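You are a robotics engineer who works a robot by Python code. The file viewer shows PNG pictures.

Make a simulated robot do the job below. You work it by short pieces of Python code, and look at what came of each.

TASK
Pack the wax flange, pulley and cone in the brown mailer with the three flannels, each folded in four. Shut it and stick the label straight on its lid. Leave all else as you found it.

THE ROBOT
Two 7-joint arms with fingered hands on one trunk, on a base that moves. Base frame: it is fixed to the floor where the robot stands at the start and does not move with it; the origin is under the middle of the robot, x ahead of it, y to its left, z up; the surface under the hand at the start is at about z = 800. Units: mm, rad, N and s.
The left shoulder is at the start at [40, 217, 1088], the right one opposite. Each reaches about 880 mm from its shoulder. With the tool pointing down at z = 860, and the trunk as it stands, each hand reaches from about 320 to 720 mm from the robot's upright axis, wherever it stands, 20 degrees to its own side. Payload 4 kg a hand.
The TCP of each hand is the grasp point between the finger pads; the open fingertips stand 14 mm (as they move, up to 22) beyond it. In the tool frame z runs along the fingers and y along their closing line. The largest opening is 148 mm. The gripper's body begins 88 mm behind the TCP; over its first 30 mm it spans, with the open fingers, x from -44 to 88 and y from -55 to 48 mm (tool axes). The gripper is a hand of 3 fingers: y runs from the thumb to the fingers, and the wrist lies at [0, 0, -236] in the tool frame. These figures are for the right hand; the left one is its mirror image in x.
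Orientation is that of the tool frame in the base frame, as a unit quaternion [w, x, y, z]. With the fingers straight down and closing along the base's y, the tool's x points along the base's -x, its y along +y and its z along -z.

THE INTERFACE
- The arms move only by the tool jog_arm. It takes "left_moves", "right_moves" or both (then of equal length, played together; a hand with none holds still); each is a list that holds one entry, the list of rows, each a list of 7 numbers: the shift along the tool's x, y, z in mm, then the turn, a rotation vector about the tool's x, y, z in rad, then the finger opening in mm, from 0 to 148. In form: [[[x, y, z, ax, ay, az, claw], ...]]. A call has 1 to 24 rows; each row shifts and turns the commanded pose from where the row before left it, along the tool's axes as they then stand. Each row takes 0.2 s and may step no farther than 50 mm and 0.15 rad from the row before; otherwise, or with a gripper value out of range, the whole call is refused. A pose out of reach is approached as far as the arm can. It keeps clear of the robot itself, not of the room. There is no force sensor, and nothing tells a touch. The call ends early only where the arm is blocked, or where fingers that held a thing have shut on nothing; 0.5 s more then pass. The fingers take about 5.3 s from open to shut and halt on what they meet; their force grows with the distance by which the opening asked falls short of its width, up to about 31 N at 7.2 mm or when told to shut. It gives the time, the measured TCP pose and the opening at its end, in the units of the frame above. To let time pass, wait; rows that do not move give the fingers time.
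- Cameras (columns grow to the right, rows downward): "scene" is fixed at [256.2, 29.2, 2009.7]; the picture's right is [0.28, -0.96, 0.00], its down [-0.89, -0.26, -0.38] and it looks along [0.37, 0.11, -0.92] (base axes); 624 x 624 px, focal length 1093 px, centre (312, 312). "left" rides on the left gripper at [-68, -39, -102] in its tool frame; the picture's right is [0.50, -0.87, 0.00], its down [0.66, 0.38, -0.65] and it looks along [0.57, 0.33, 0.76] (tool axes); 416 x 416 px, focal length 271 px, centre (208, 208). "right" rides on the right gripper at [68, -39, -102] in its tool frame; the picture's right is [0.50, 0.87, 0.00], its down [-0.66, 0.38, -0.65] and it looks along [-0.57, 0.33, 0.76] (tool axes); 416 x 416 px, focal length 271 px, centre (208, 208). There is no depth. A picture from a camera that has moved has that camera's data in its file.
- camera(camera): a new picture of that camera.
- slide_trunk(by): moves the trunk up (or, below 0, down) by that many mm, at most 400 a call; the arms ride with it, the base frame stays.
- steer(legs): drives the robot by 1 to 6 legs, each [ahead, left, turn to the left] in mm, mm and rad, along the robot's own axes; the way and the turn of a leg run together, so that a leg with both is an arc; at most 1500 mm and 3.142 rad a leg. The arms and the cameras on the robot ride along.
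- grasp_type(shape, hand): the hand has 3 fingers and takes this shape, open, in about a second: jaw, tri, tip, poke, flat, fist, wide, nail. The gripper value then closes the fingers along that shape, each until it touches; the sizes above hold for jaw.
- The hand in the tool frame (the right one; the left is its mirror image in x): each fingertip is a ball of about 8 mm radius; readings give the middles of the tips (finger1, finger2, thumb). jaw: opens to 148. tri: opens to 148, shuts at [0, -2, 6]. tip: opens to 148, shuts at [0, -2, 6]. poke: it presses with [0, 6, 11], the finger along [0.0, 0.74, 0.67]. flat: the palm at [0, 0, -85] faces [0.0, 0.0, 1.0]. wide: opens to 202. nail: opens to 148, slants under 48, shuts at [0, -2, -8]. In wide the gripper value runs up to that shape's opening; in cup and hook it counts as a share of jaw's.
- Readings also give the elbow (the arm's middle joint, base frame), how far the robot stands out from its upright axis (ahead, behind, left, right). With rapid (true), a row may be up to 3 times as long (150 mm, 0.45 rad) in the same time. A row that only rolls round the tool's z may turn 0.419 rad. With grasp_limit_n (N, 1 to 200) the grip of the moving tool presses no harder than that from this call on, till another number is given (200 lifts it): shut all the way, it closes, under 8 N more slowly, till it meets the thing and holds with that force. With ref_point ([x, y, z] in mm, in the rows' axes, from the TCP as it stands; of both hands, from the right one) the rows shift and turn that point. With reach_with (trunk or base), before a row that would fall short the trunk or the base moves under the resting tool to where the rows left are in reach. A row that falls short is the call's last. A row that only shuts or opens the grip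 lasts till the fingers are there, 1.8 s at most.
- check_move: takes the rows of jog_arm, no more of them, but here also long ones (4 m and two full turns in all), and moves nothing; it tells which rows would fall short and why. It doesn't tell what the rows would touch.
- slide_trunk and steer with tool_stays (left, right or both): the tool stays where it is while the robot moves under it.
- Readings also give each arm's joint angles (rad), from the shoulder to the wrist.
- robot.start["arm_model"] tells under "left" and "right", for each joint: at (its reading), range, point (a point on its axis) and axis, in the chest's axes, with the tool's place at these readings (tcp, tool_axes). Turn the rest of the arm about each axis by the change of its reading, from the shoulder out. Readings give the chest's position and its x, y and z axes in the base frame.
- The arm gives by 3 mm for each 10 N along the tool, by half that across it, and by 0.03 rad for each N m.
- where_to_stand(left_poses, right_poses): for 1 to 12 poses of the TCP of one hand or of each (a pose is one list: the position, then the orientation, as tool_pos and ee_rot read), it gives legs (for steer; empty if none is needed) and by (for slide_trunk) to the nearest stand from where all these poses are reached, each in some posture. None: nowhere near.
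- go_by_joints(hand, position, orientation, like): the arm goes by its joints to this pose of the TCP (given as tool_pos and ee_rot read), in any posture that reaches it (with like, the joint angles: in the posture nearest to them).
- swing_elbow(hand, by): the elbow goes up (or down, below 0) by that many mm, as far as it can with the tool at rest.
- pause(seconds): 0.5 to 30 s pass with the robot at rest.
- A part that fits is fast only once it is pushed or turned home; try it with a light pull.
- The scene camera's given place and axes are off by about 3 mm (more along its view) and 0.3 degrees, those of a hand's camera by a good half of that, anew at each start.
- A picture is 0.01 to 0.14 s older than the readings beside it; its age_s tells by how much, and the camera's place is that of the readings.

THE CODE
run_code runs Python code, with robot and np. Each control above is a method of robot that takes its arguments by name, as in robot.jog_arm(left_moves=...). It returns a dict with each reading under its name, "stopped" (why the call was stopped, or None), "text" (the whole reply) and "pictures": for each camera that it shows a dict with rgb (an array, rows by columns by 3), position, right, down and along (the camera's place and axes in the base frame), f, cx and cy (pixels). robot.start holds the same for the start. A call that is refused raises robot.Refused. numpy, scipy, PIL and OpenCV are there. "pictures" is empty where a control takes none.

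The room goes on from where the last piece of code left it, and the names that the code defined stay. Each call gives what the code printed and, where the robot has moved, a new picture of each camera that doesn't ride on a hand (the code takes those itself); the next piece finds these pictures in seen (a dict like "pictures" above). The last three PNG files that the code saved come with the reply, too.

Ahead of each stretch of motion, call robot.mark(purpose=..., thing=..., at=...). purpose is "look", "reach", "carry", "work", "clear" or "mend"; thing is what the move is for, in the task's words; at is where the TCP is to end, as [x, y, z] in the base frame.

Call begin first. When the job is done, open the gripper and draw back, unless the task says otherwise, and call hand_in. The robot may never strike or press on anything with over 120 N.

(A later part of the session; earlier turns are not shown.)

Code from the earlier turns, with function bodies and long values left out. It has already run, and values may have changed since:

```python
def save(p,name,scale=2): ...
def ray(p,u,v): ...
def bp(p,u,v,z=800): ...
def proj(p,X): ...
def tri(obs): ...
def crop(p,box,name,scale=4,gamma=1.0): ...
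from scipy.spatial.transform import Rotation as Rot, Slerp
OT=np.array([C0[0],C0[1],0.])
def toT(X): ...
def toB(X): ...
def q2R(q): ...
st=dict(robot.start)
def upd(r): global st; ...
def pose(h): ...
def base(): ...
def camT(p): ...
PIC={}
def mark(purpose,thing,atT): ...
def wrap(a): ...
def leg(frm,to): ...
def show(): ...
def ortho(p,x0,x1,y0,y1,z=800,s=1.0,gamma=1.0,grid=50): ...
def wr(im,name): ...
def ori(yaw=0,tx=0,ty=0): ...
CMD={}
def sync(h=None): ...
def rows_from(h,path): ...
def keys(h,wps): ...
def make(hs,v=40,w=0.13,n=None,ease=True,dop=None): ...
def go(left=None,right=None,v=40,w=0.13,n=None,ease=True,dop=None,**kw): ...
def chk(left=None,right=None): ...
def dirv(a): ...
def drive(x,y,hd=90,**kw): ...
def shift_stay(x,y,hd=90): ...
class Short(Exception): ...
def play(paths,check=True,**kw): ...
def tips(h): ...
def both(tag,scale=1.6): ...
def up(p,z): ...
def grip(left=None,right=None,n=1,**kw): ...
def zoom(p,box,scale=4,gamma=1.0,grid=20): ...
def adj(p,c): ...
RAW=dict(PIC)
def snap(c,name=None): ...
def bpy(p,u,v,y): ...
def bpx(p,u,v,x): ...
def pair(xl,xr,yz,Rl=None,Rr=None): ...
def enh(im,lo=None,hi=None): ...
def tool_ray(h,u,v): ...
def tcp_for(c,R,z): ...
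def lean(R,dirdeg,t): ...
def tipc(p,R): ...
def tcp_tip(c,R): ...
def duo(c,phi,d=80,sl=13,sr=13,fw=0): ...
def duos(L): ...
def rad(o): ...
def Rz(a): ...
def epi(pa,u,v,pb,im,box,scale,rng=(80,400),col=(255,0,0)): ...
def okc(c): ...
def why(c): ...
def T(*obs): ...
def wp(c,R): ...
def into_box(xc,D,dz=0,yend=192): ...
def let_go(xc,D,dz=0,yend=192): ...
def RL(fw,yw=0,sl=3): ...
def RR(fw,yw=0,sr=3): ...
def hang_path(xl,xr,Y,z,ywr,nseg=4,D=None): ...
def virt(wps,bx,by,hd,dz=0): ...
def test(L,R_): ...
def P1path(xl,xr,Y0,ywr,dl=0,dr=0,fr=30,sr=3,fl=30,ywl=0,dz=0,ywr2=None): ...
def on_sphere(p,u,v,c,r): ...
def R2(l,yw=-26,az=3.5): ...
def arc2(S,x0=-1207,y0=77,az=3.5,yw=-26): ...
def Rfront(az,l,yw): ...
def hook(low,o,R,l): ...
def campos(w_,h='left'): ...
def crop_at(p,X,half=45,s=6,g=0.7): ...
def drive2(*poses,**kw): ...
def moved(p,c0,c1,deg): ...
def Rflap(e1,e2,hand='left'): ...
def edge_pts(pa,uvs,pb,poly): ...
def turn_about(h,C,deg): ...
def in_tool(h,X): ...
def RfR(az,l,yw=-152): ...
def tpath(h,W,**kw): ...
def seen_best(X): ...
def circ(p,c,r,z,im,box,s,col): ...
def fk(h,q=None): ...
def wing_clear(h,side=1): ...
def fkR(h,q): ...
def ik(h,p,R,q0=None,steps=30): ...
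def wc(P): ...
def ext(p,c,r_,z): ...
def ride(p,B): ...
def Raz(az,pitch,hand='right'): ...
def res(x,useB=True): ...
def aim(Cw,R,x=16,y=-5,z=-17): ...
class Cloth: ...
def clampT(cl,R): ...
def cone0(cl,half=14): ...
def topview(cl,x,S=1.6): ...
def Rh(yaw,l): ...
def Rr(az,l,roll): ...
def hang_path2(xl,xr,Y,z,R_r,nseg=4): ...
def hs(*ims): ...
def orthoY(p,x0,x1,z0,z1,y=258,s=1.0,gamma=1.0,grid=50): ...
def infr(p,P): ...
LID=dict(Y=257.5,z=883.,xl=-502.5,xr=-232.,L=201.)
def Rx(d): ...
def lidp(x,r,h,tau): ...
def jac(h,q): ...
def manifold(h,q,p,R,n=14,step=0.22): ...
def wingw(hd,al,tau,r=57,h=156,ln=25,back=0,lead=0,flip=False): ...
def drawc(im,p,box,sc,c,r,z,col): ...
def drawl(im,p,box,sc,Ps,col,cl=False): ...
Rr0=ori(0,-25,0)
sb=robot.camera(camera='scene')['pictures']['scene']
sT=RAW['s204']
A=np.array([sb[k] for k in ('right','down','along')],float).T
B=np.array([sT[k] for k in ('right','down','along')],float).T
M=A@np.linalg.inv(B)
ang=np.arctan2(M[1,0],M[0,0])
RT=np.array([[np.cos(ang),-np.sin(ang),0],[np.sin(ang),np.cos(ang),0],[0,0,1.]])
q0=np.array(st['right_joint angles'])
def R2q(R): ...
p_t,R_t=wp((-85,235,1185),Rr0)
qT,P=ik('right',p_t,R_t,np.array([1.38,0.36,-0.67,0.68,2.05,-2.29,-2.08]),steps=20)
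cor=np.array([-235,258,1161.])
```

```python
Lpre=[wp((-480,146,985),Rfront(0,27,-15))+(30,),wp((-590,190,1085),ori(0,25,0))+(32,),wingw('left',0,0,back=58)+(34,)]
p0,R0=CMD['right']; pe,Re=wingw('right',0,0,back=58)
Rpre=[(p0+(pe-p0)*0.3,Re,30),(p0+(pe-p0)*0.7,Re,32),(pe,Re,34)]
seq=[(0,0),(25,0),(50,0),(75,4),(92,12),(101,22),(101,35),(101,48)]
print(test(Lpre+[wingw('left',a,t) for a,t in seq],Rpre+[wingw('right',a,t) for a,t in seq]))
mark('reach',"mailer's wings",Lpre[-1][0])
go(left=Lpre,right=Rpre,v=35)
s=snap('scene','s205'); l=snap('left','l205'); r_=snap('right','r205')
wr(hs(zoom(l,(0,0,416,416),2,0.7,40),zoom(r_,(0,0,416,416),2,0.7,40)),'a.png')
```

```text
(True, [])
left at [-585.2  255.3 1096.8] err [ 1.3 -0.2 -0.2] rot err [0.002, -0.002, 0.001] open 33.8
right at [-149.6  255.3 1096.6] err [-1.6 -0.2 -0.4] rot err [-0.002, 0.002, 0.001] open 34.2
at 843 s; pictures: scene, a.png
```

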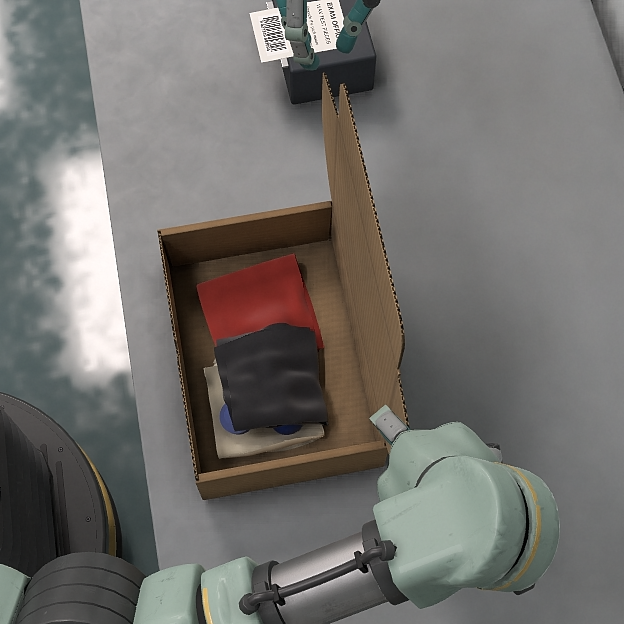

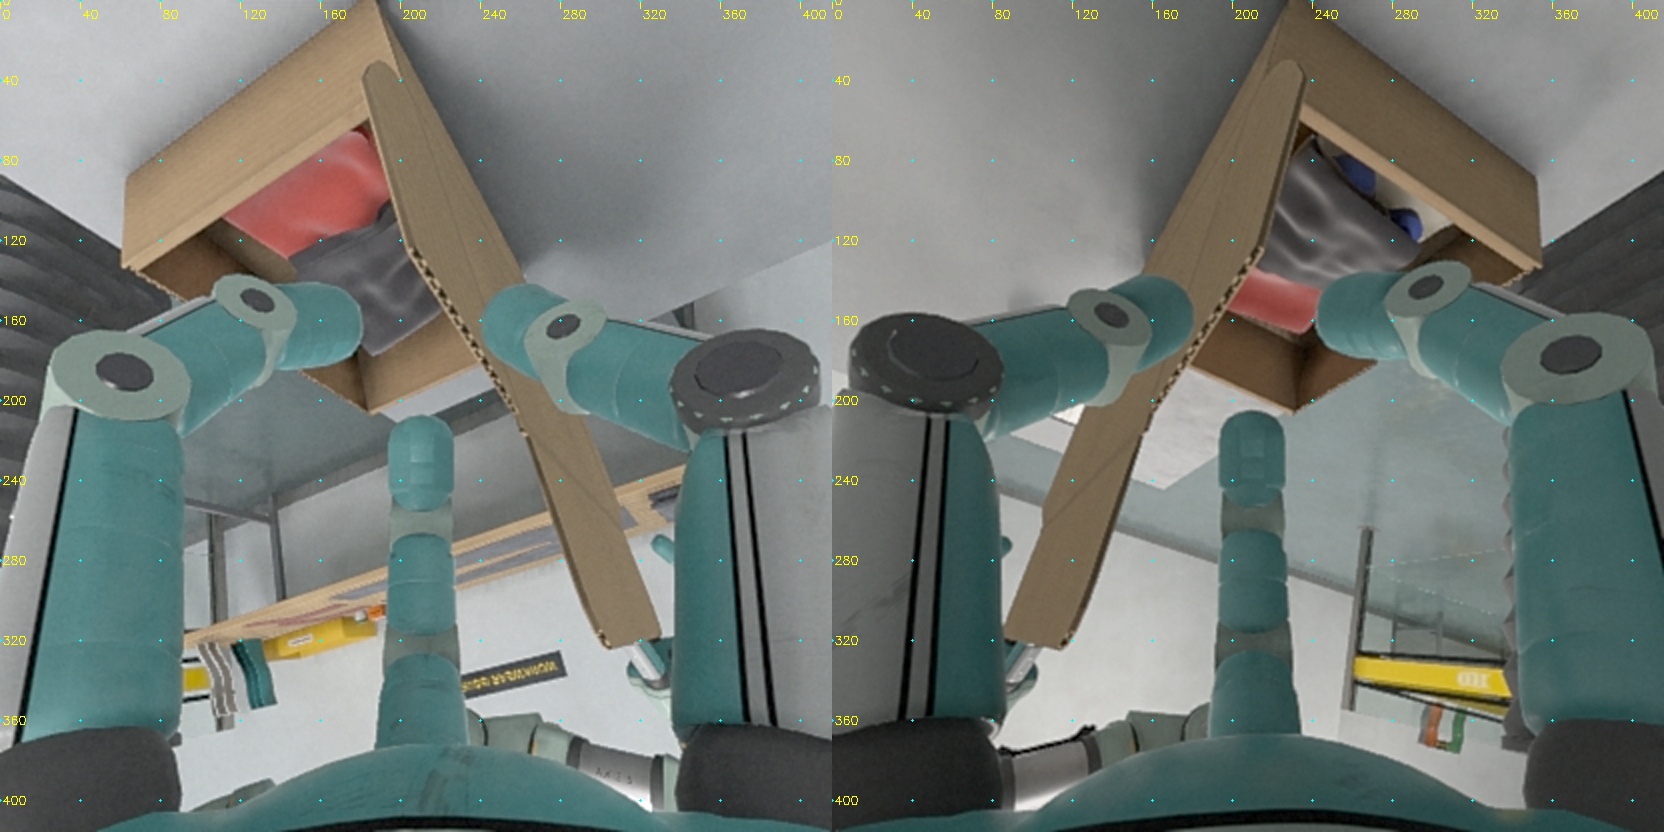

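```python
WO=[(0,5),(38,22),(48,42),(73,87),(73,168),(0,194)]
def model(al=(0,0),tau=0,phi=0):
    out=[]
    for sg,xc,a in ((-1,LID['xl'],al[0]),(1,LID['xr'],al[1])):
        out.append([lidp(xc+sg*r*np.cos(np.radians(a)),r*np.sin(np.radians(a)),h,tau) for r,h in WO])
    L=LID['L']; out.append([lidp(LID['xl'],0,0,tau),lidp(LID['xr'],0,0,tau),lidp(LID['xr'],0,L,tau),lidp(LID['xl'],0,L,tau)])
    sn,cs=np.sin(np.radians(phi)),np.cos(np.radians(phi))
    out.append([lidp(x,s_*sn,L+s_*cs,tau) for x,s_ in ((LID['xl']+4,0),(LID['xl']+4,66),(LID['xl']+18,77),(LID['xr']-18,77),(LID['xr']-4,66),(LID['xr']-4,0))])
    return out
BOX=dict(x0=-518,x1=-219,y0=55,y1=258,z=885)
def overlay(p,box,sc,gam=0.7,grid=20,**kw):
    im=zoom(p,box,sc,gam,grid).copy()
    for P in model(**kw): drawl(im,p,box,sc,P,(0,255,0),True)
    b=BOX; drawl(im,p,box,sc,[(b['x0'],b['y0'],b['z']),(b['x1'],b['y0'],b['z']),(b['x1'],b['y1'],b['z']),(b['x0'],b['y1'],b['z'])],(255,0,255),True)
    return im
wr(hs(overlay(l,(160,0,340,340),3.5),overlay(r_,(70,0,250,340),3.5)),'a.png')
wr(overlay(PIC['s204'],(140,50,440,510),2.5),'b.png')
```

```text
at 843 s; pictures: a.png, b.png
```

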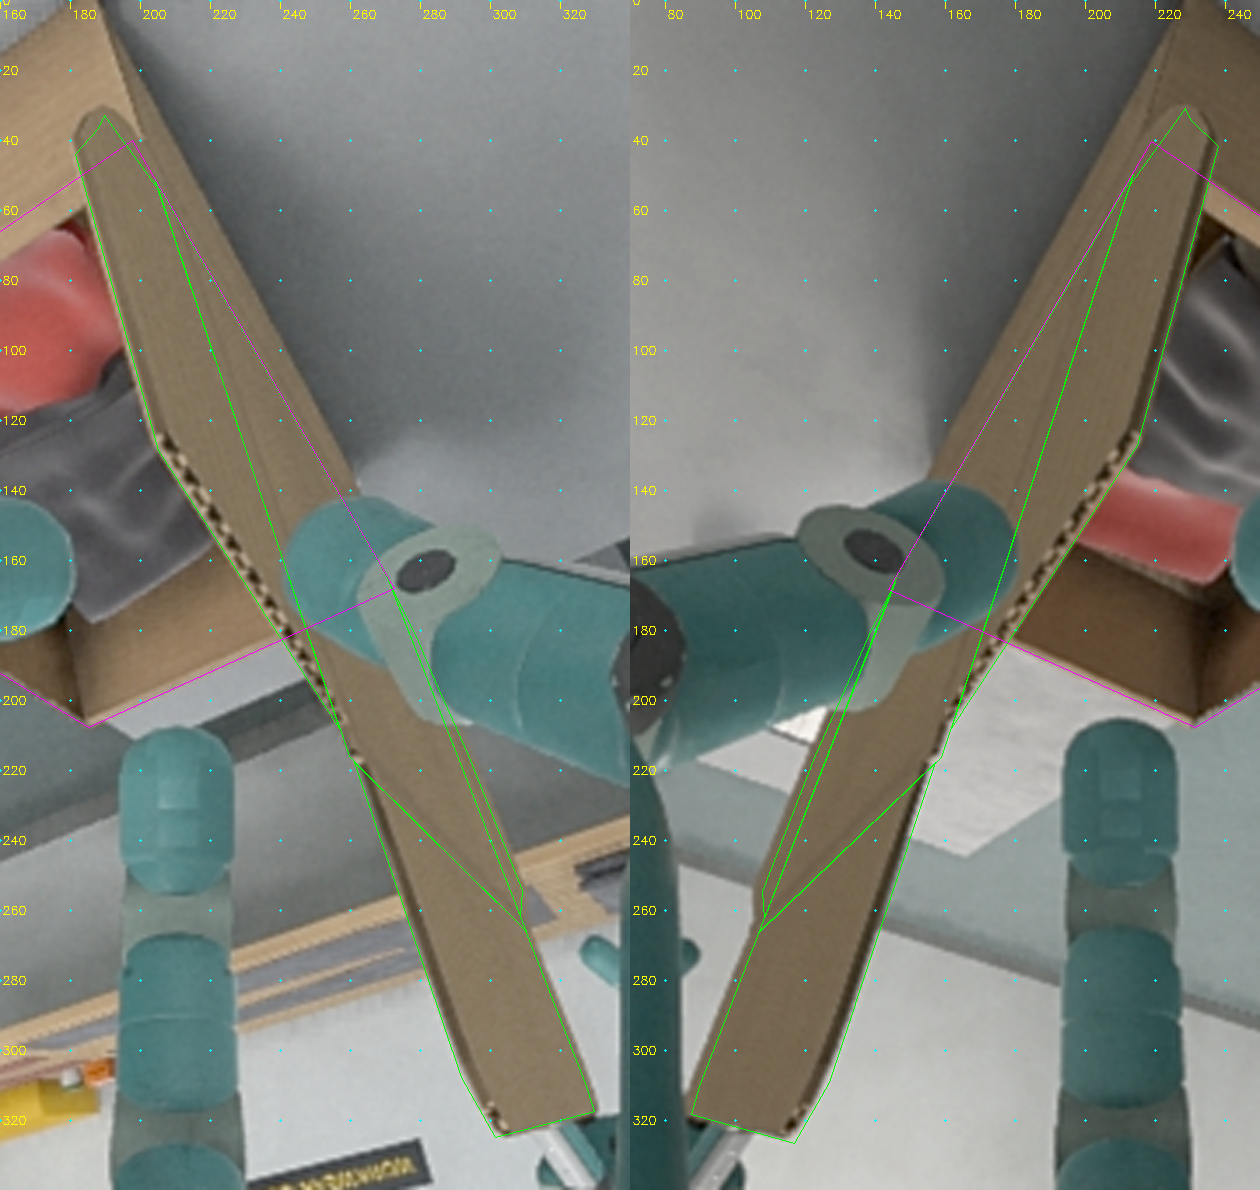

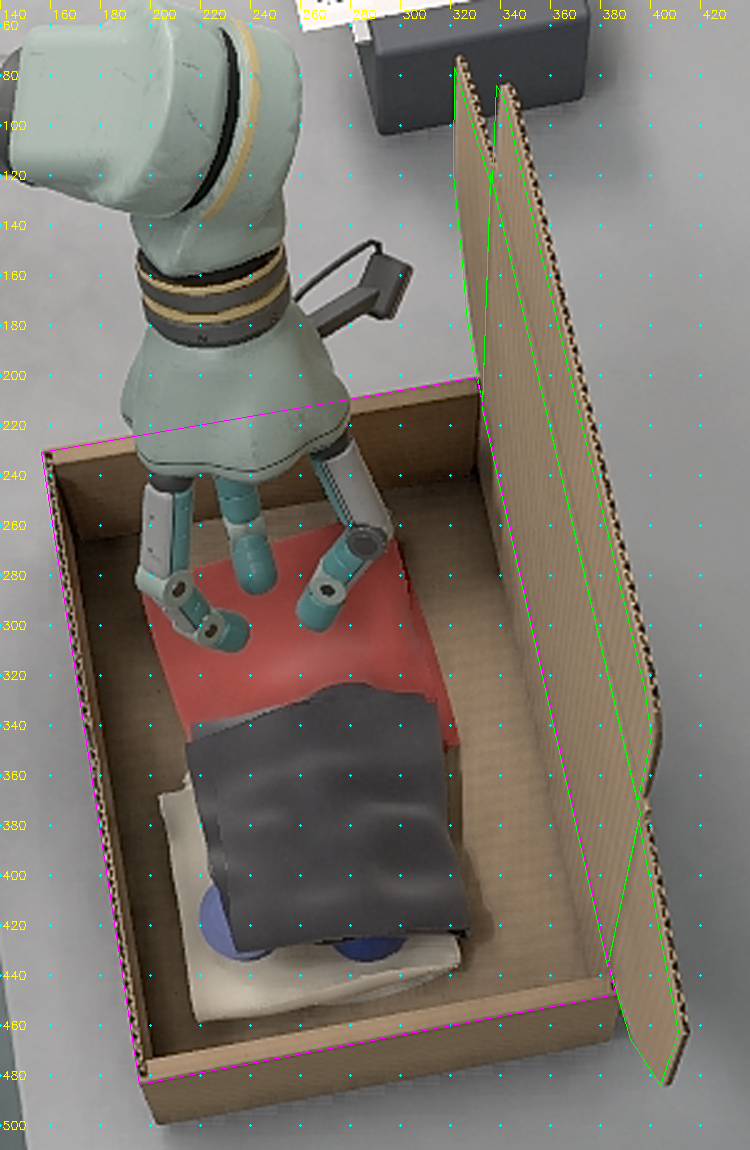

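```python
LID['Y']=258.2
def ww(hd,a,t,**kw):
    kw.setdefault('r',56); kw.setdefault('h',155); return wingw(hd,a,t,**kw)
mark('reach',"mailer's wings",ww('left',0,0)[0])
go(left=[ww('left',0,0,back=25)+(34,),ww('left',0,0)+(26,)],right=[ww('right',0,0,back=25)+(34,),ww('right',0,0)+(26,)],v=14)
grip(left=0,right=0,grasp_limit_n=18)
show(); print(tips('left').round(1)); print(tips('right').round(1))
s=snap('scene','s206'); l=snap('left','l206'); r_=snap('right','r206')
wr(hs(overlay(l,(60,0,416,340),2.2),overlay(r_,(0,0,356,340),2.2)),'a.png')
```

```text
left at [-559.9  255.5 1043.6] err [ 1.1 -0.7  0.2] rot err [0.002, -0.002, 0.001] open 26.6
right at [-173.6  253.3 1042.9] err [-0.2 -2.9 -0.5] rot err [-0.002, 0.002, 0.001] open 26.4
left at [-559.8  255.9 1042.9] err [ 1.2 -0.3 -0.5] rot err [0.002, -0.002, 0.001] open 4.0
right at [-174.6  253.6 1042.9] err [-1.2 -2.6 -0.5] rot err [-0.001, 0.004, 0.001] open 1.8
t 847.7 base [-358. -404.] 89.5 chest z 1278.7
left [-559.8  255.9 1042.9] y [ 0. -1. -0.] z [ 0.42  0.   -0.91] open 4.0 jaw q [1.267, 0.34, -0.588, 0.759, 1.943, -2.239, -2.091] elb [-677.  -23. 1199.]
right [-174.6  253.6 1042.9] y [ 0. -1.  0.] z [-0.43 -0.   -0.9 ] open 1.8 jaw q [1.288, 0.309, -0.677, 0.752, 1.969, -2.175, -2.094] elb [ -45.  -25. 1204.]
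[[-563.2  251.3 1037.1]
 [-553.5  251.3 1040.7]
 [-558.3  265.2 1037.9]]
[[-172.7  249.8 1036.5]
 [-181.6  249.4 1039.9]
 [-176.7  263.8 1038.1]]
at 848 s; pictures: scene, a.png
```

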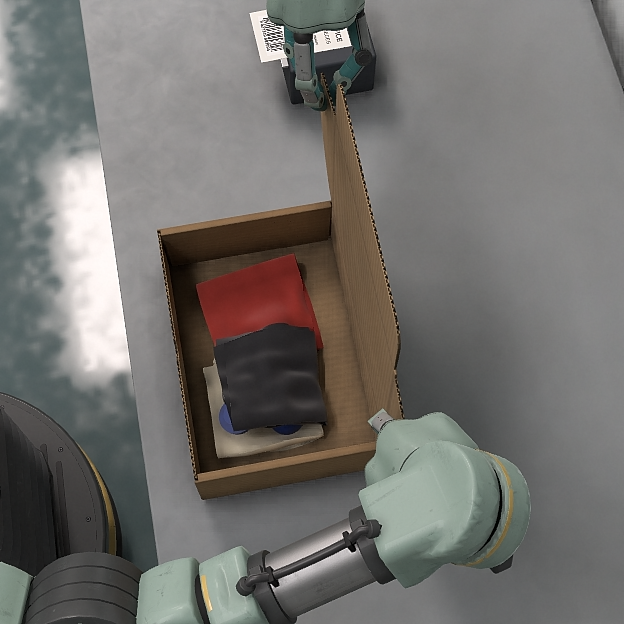

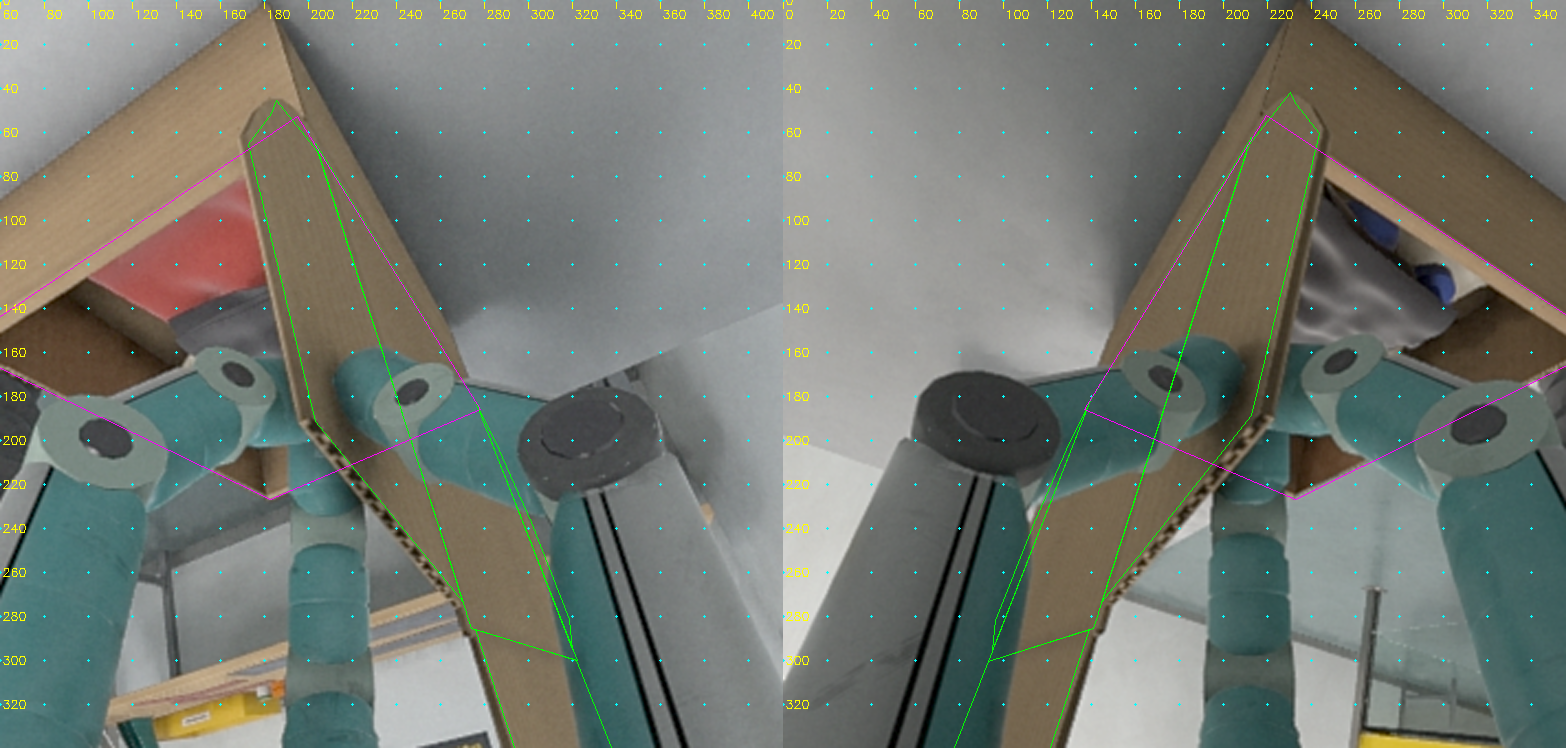

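```python
mark('work',"mailer's wings",ww('left',55,0)[0])
sq=[(a,0) for a in (11,22,33,44,55)]
go(left=[ww('left',a,t) for a,t in sq],right=[ww('right',a,t) for a,t in sq],v=14,w=0.10)
show()
s=snap('scene','s207'); l=snap('left','l207'); r_=snap('right','r207')
kw=dict(al=(55,55))
wr(hs(overlay(l,(0,0,416,340),2,**kw),overlay(r_,(0,0,416,340),2,**kw)),'a.png')
wr(overlay(s,(120,30,460,520),2,**kw),'b.png')
```

```text
left at [-536.1  207.1 1043.3] err [-1.7 -2.  -0.1] rot err [-0.001, 0.005, 0.008] open 3.8
right at [-197.5  205.  1043.2] err [ 2.6 -4.1 -0.2] rot err [0.001, -0.004, -0.012] open 1.8
t 850.3 base [-358. -404.] 89.5 chest z 1278.1
left [-536.1  207.1 1043.3] y [ 0.82 -0.57 -0.  ] z [ 0.23  0.35 -0.91] open 3.8 jaw q [1.042, 0.559, -0.737, 1.646, 1.7, -2.03, -0.738] elb [-748.  -77. 1136.]
right [-197.5  205.  1043.2] y [-0.83 -0.56 -0.  ] z [-0.23  0.35 -0.91] open 1.8 jaw q [1.094, 0.536, -0.838, 1.639, 1.684, -1.962, -0.717] elb [  29.  -73. 1147.]
at 850 s; pictures: scene, a.png, b.png
```

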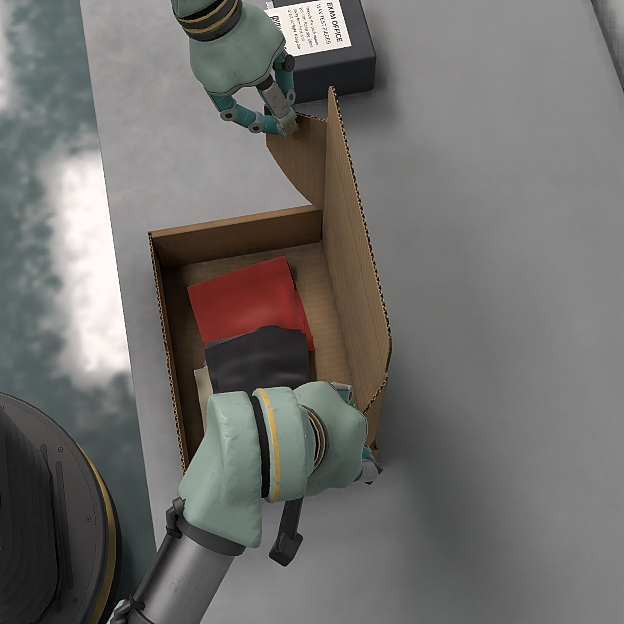

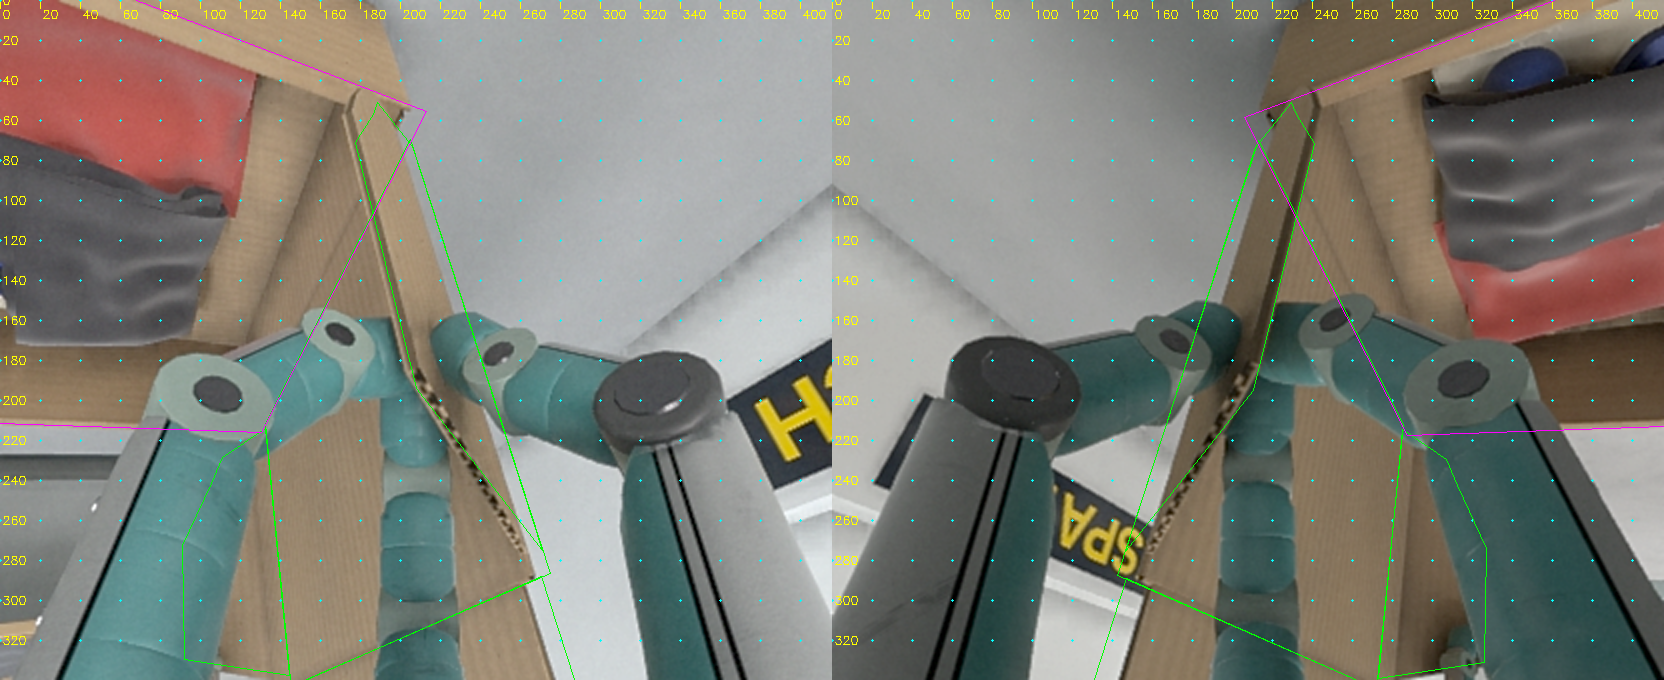

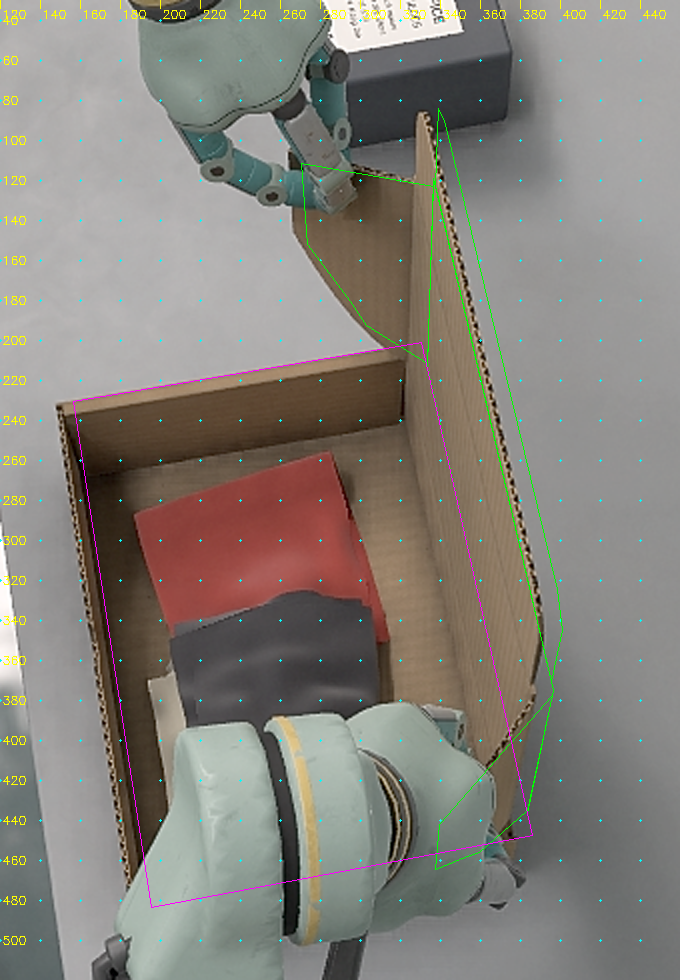

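```python
def boxshift(s,ref='s204',roi=(-530,-400,30,120),z=885):
    a=ortho(PIC[ref],*roi,z=z,s=3,grid=0).astype('f4').mean(2); b=ortho(s,*roi,z=z,s=3,grid=0).astype('f4').mean(2)
    return a,b
wr(hs(ortho(PIC['s204'],-560,-400,20,300,z=885,s=3,gamma=0.7,grid=20),ortho(s,-560,-400,20,300,z=885,s=3,gamma=0.7,grid=20)),'a.png')
print(tips('left').round(1)); print(tips('right').round(1))
old=dict(LID); LID['Y']=249.0
kw=dict(al=(50,50))
wr(hs(overlay(l,(130,20,300,340),3,**kw),overlay(r_,(120,20,290,340),3,**kw),overlay(s,(250,60,420,380),3,**kw)),'b.png')
LID.update(old)
```

```text
[[-536.4  202.5 1036.4]
 [-530.4  208.9 1041.7]
 [-543.   215.1 1038.1]]
[[-195.8  201.3 1035.3]
 [-202.9  207.1 1039.6]
 [-189.7  212.8 1038.4]]
at 850 s; pictures: a.png, b.png
```

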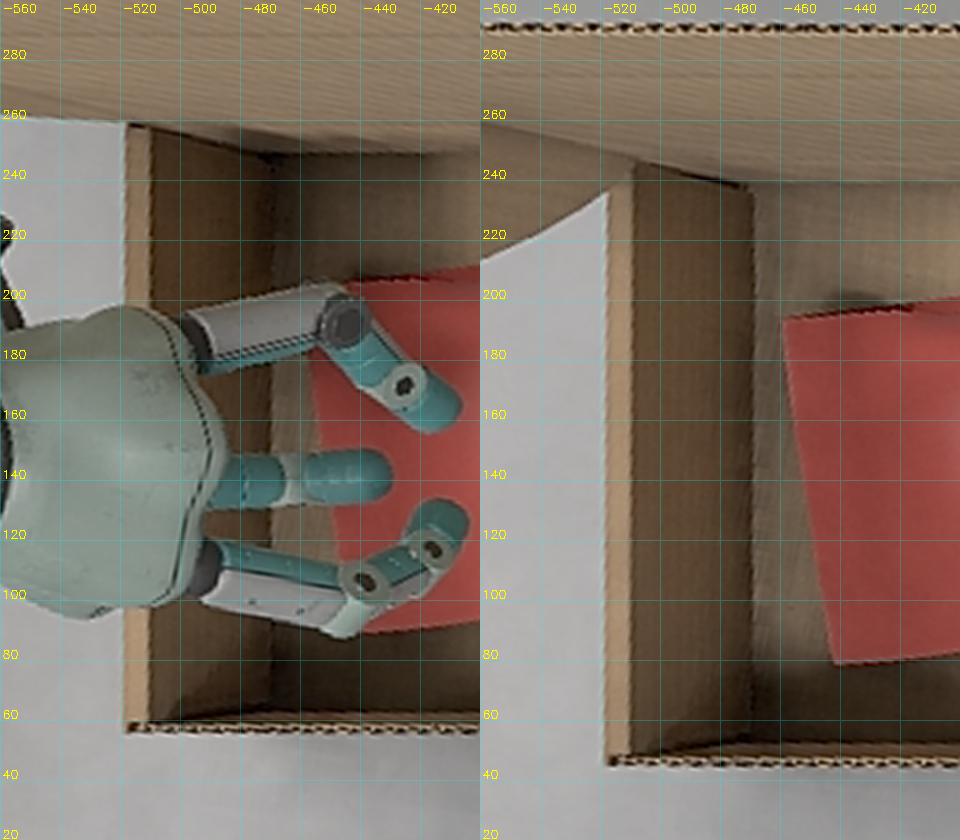

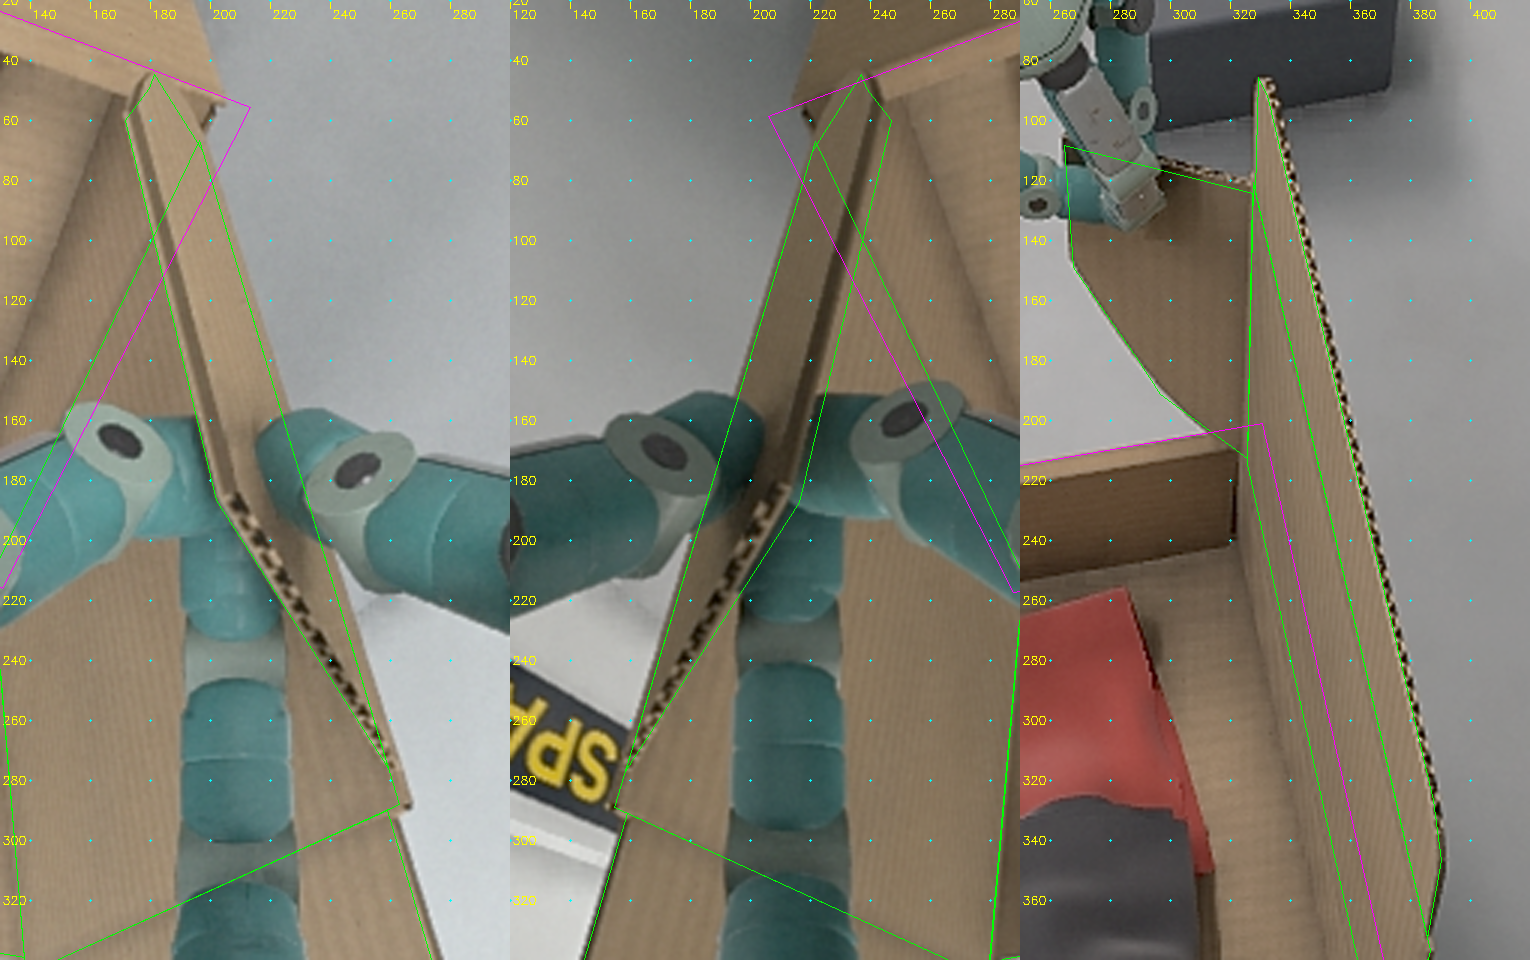

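```python
sq=[(66,0,0),(77,2,0),(88,6,-1),(98,11,-3),(105,17,-4),(106,23,-5)]
mark('work',"mailer's wings and lid",ww('left',106,23)[0])
go(left=[ww('left',a,t,lead=d) for a,t,d in sq],right=[ww('right',a,t,lead=d) for a,t,d in sq],v=14,w=0.10)
show()
s=snap('scene','s208'); l=snap('left','l208'); r_=snap('right','r208')
kw=dict(al=(101,101),tau=23)
wr(hs(overlay(l,(0,0,416,340),2,**kw),overlay(r_,(0,0,416,340),2,**kw)),'a.png')
wr(overlay(s,(120,30,460,520),2,**kw),'b.png')
```

```text
left at [-485.2  141.5 1011.3] err [-0.6 -2.5  2.5] rot err [0.003, -0.005, 0.008] open 3.6
right at [-249.6  139.4 1010.2] err [ 0.3 -4.6  1.4] rot err [0.001, -0.002, -0.008] open 2.0
t 853.0 base [-358. -404.] 89.5 chest z 1278.6
left [-485.2  141.5 1011.3] y [0.98 0.18 0.08] z [-0.08  0.74 -0.67] open 3.6 jaw q [0.866, 0.487, -1.075, 2.162, 1.052, -2.288, 0.609] elb [-719. -101. 1073.]
right [-249.6  139.4 1010.2] y [-0.98  0.18  0.07] z [ 0.09  0.74 -0.67] open 2.0 jaw q [0.946, 0.44, -1.189, 2.126, 1.084, -2.3, 0.698] elb [  -7.  -87. 1088.]
at 853 s; pictures: scene, a.png, b.png
```

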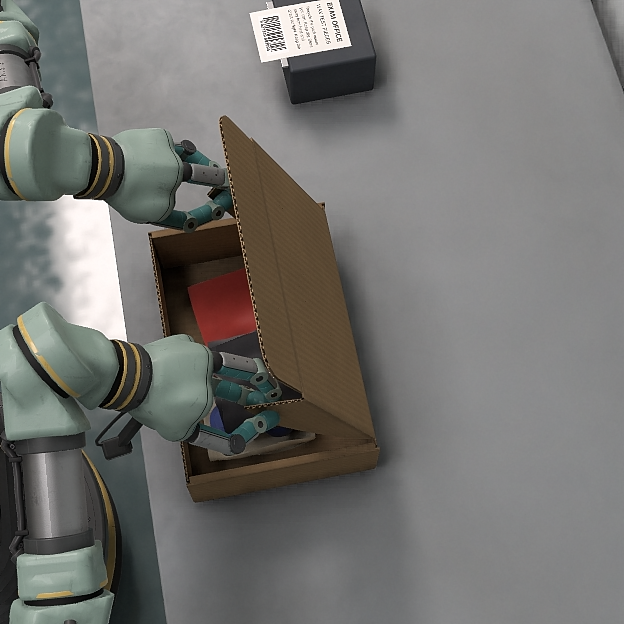

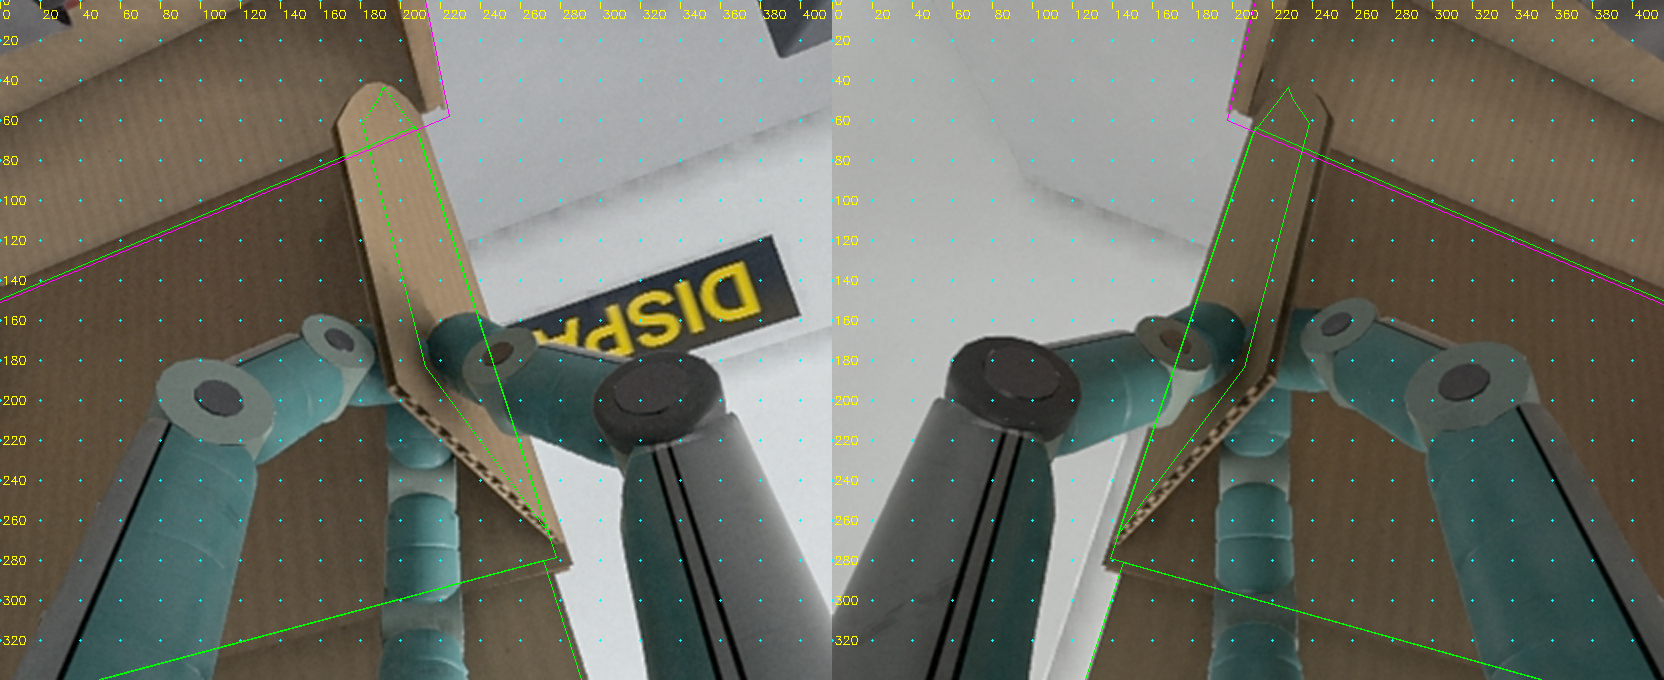

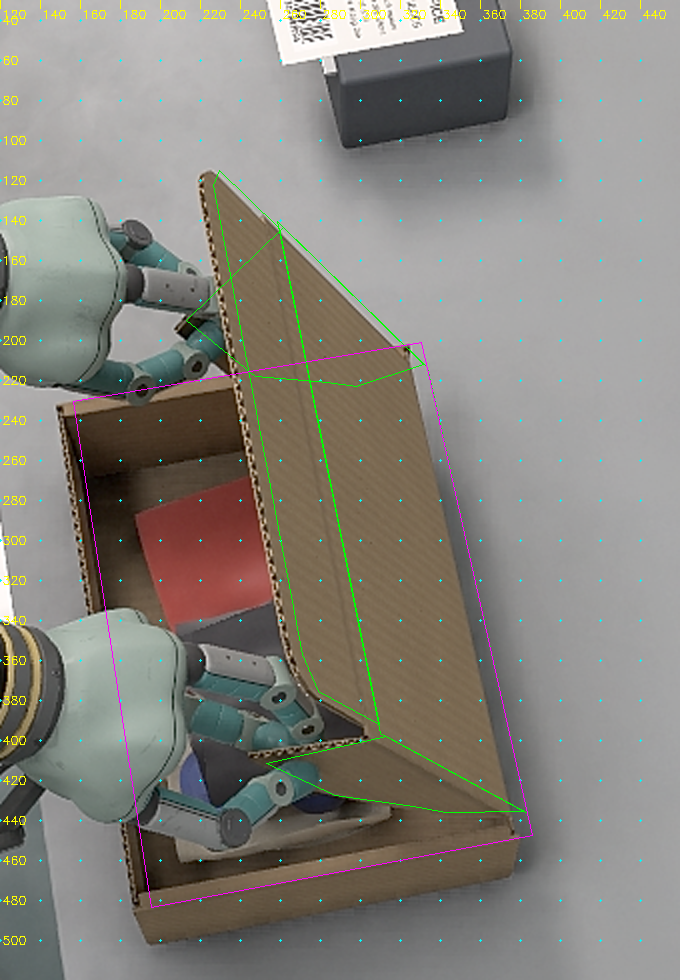

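```python
LID['Y']=250.0; BOX.update(y0=46,y1=249)
def about_hinge(hd,d,dY=0):
    p,R=CMD[hd]; H=np.array([0,LID['Y'],LID['z']]); return (H+Rx(d)@(p-H)+[0,dY,0],Rx(d)@R)
WL=[about_hinge('left',d) for d in (8,16,25)]; WR=[about_hinge('right',d) for d in (8,16,25)]
mark('work',"mailer's lid",WL[-1][0])
go(left=WL,right=WR,v=14,w=0.08)
show()
s=snap('scene','s209'); l=snap('left','l209'); r_=snap('right','r209')
kw=dict(al=(107,107),tau=48)
wr(hs(overlay(l,(0,0,416,416),2,**kw),overlay(r_,(0,0,416,416),2,**kw)),'a.png')
wr(overlay(s,(60,100,420,520),2.4,**kw),'b.png')
```

```text
left at [-484.5   98.9  954.3] err [ 0.1 -1.9  2.1] rot err [0.001, -0.004, 0.002] open 3.6
right at [-249.6   96.   952.3] err [ 0.3 -4.7  0.1] rot err [-0.003, 0.005, -0.0] open 1.8
t 854.8 base [-358. -404.] 89.5 chest z 1278.6
left [-484.5   98.9  954.3] y [0.98 0.13 0.15] z [-0.08  0.95 -0.3 ] open 3.6 jaw q [0.661, 0.565, -1.452, 2.162, 0.108, -1.995, 0.745] elb [-743. -163. 1026.]
right [-249.6   96.   952.3] y [-0.98  0.13  0.15] z [ 0.08  0.95 -0.3 ] open 1.8 jaw q [0.749, 0.501, -1.567, 2.131, 0.192, -2.089, 0.855] elb [  11. -144. 1034.]
at 855 s; pictures: scene, a.png, b.png
```

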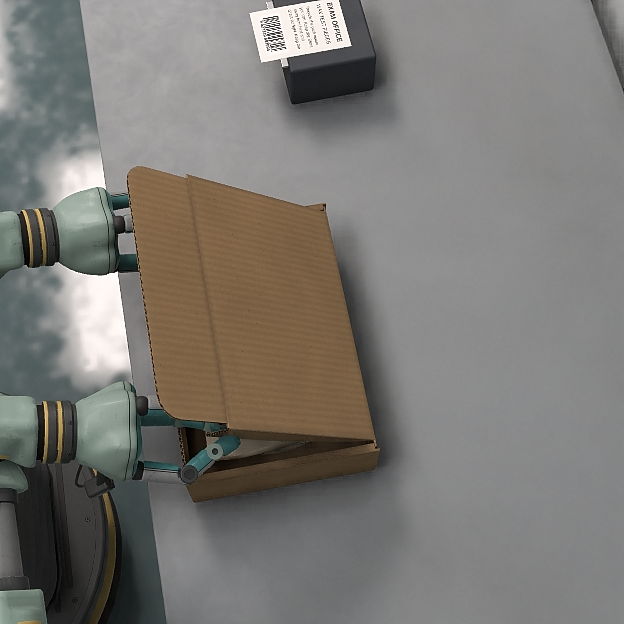

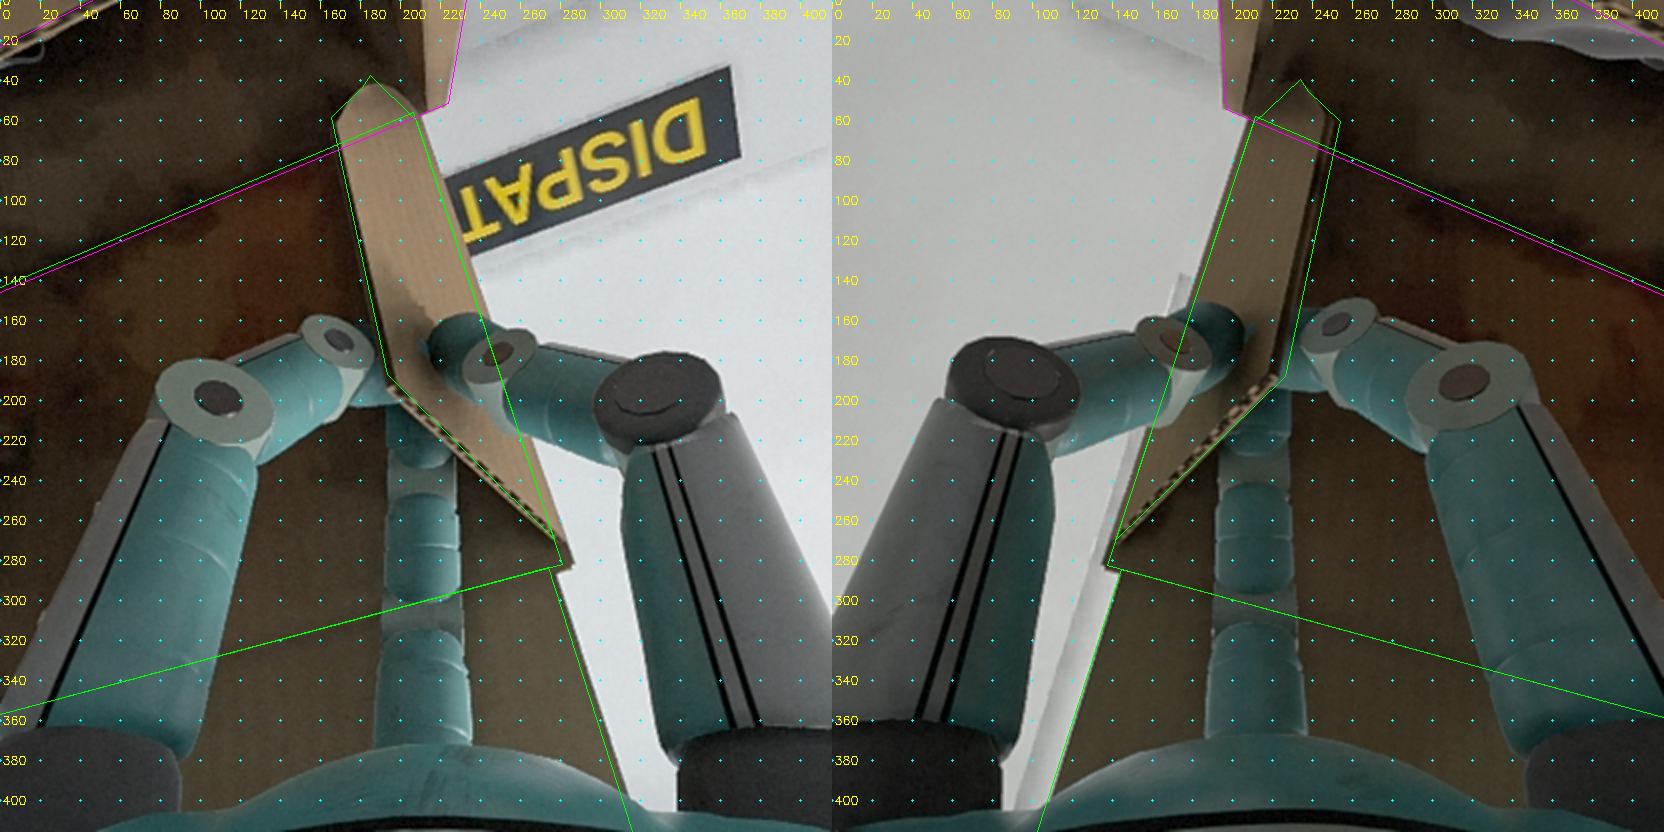

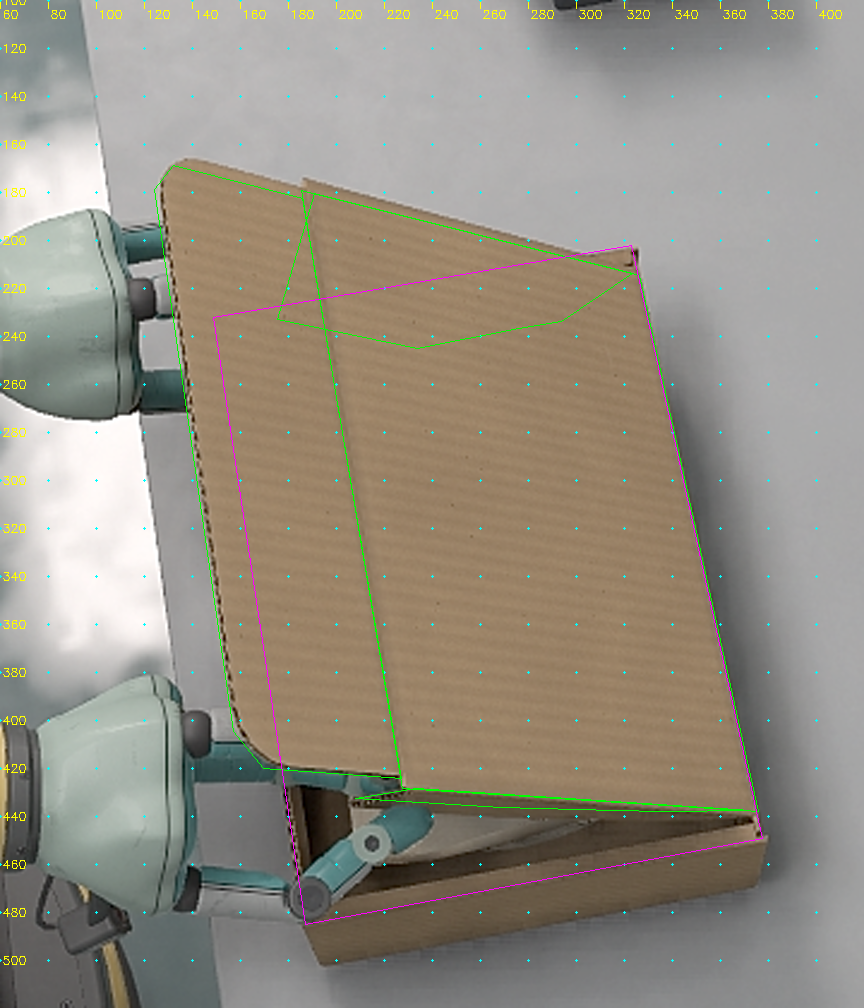

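```python
p,R=CMD['right']; z=R[:,2]
W=[(p+[4,0,1],R,24),(p+[10,0,2]-z*12,R,30),(p+[12,0,2]-z*55,R,30)]
mark('clear',"mailer's right wing",W[-1][0])
go(right=W,v=14,dop=8)
s=snap('scene','s210'); l=snap('left','l210'); r_=snap('right','r210')
kw=dict(al=(107,90),tau=48)
wr(hs(overlay(l,(0,0,416,416),2,**kw),overlay(r_,(0,0,416,416),2,**kw)),'a.png')
wr(overlay(s,(120,340,420,520),4,**kw),'b.png')
```

```text
right at [-243.8   46.3  969.3] err [-1.5 -2.2 -1.3] rot err [-0.002, -0.003, -0.0] open 29.6
at 858 s; pictures: scene, a.png, b.png
```

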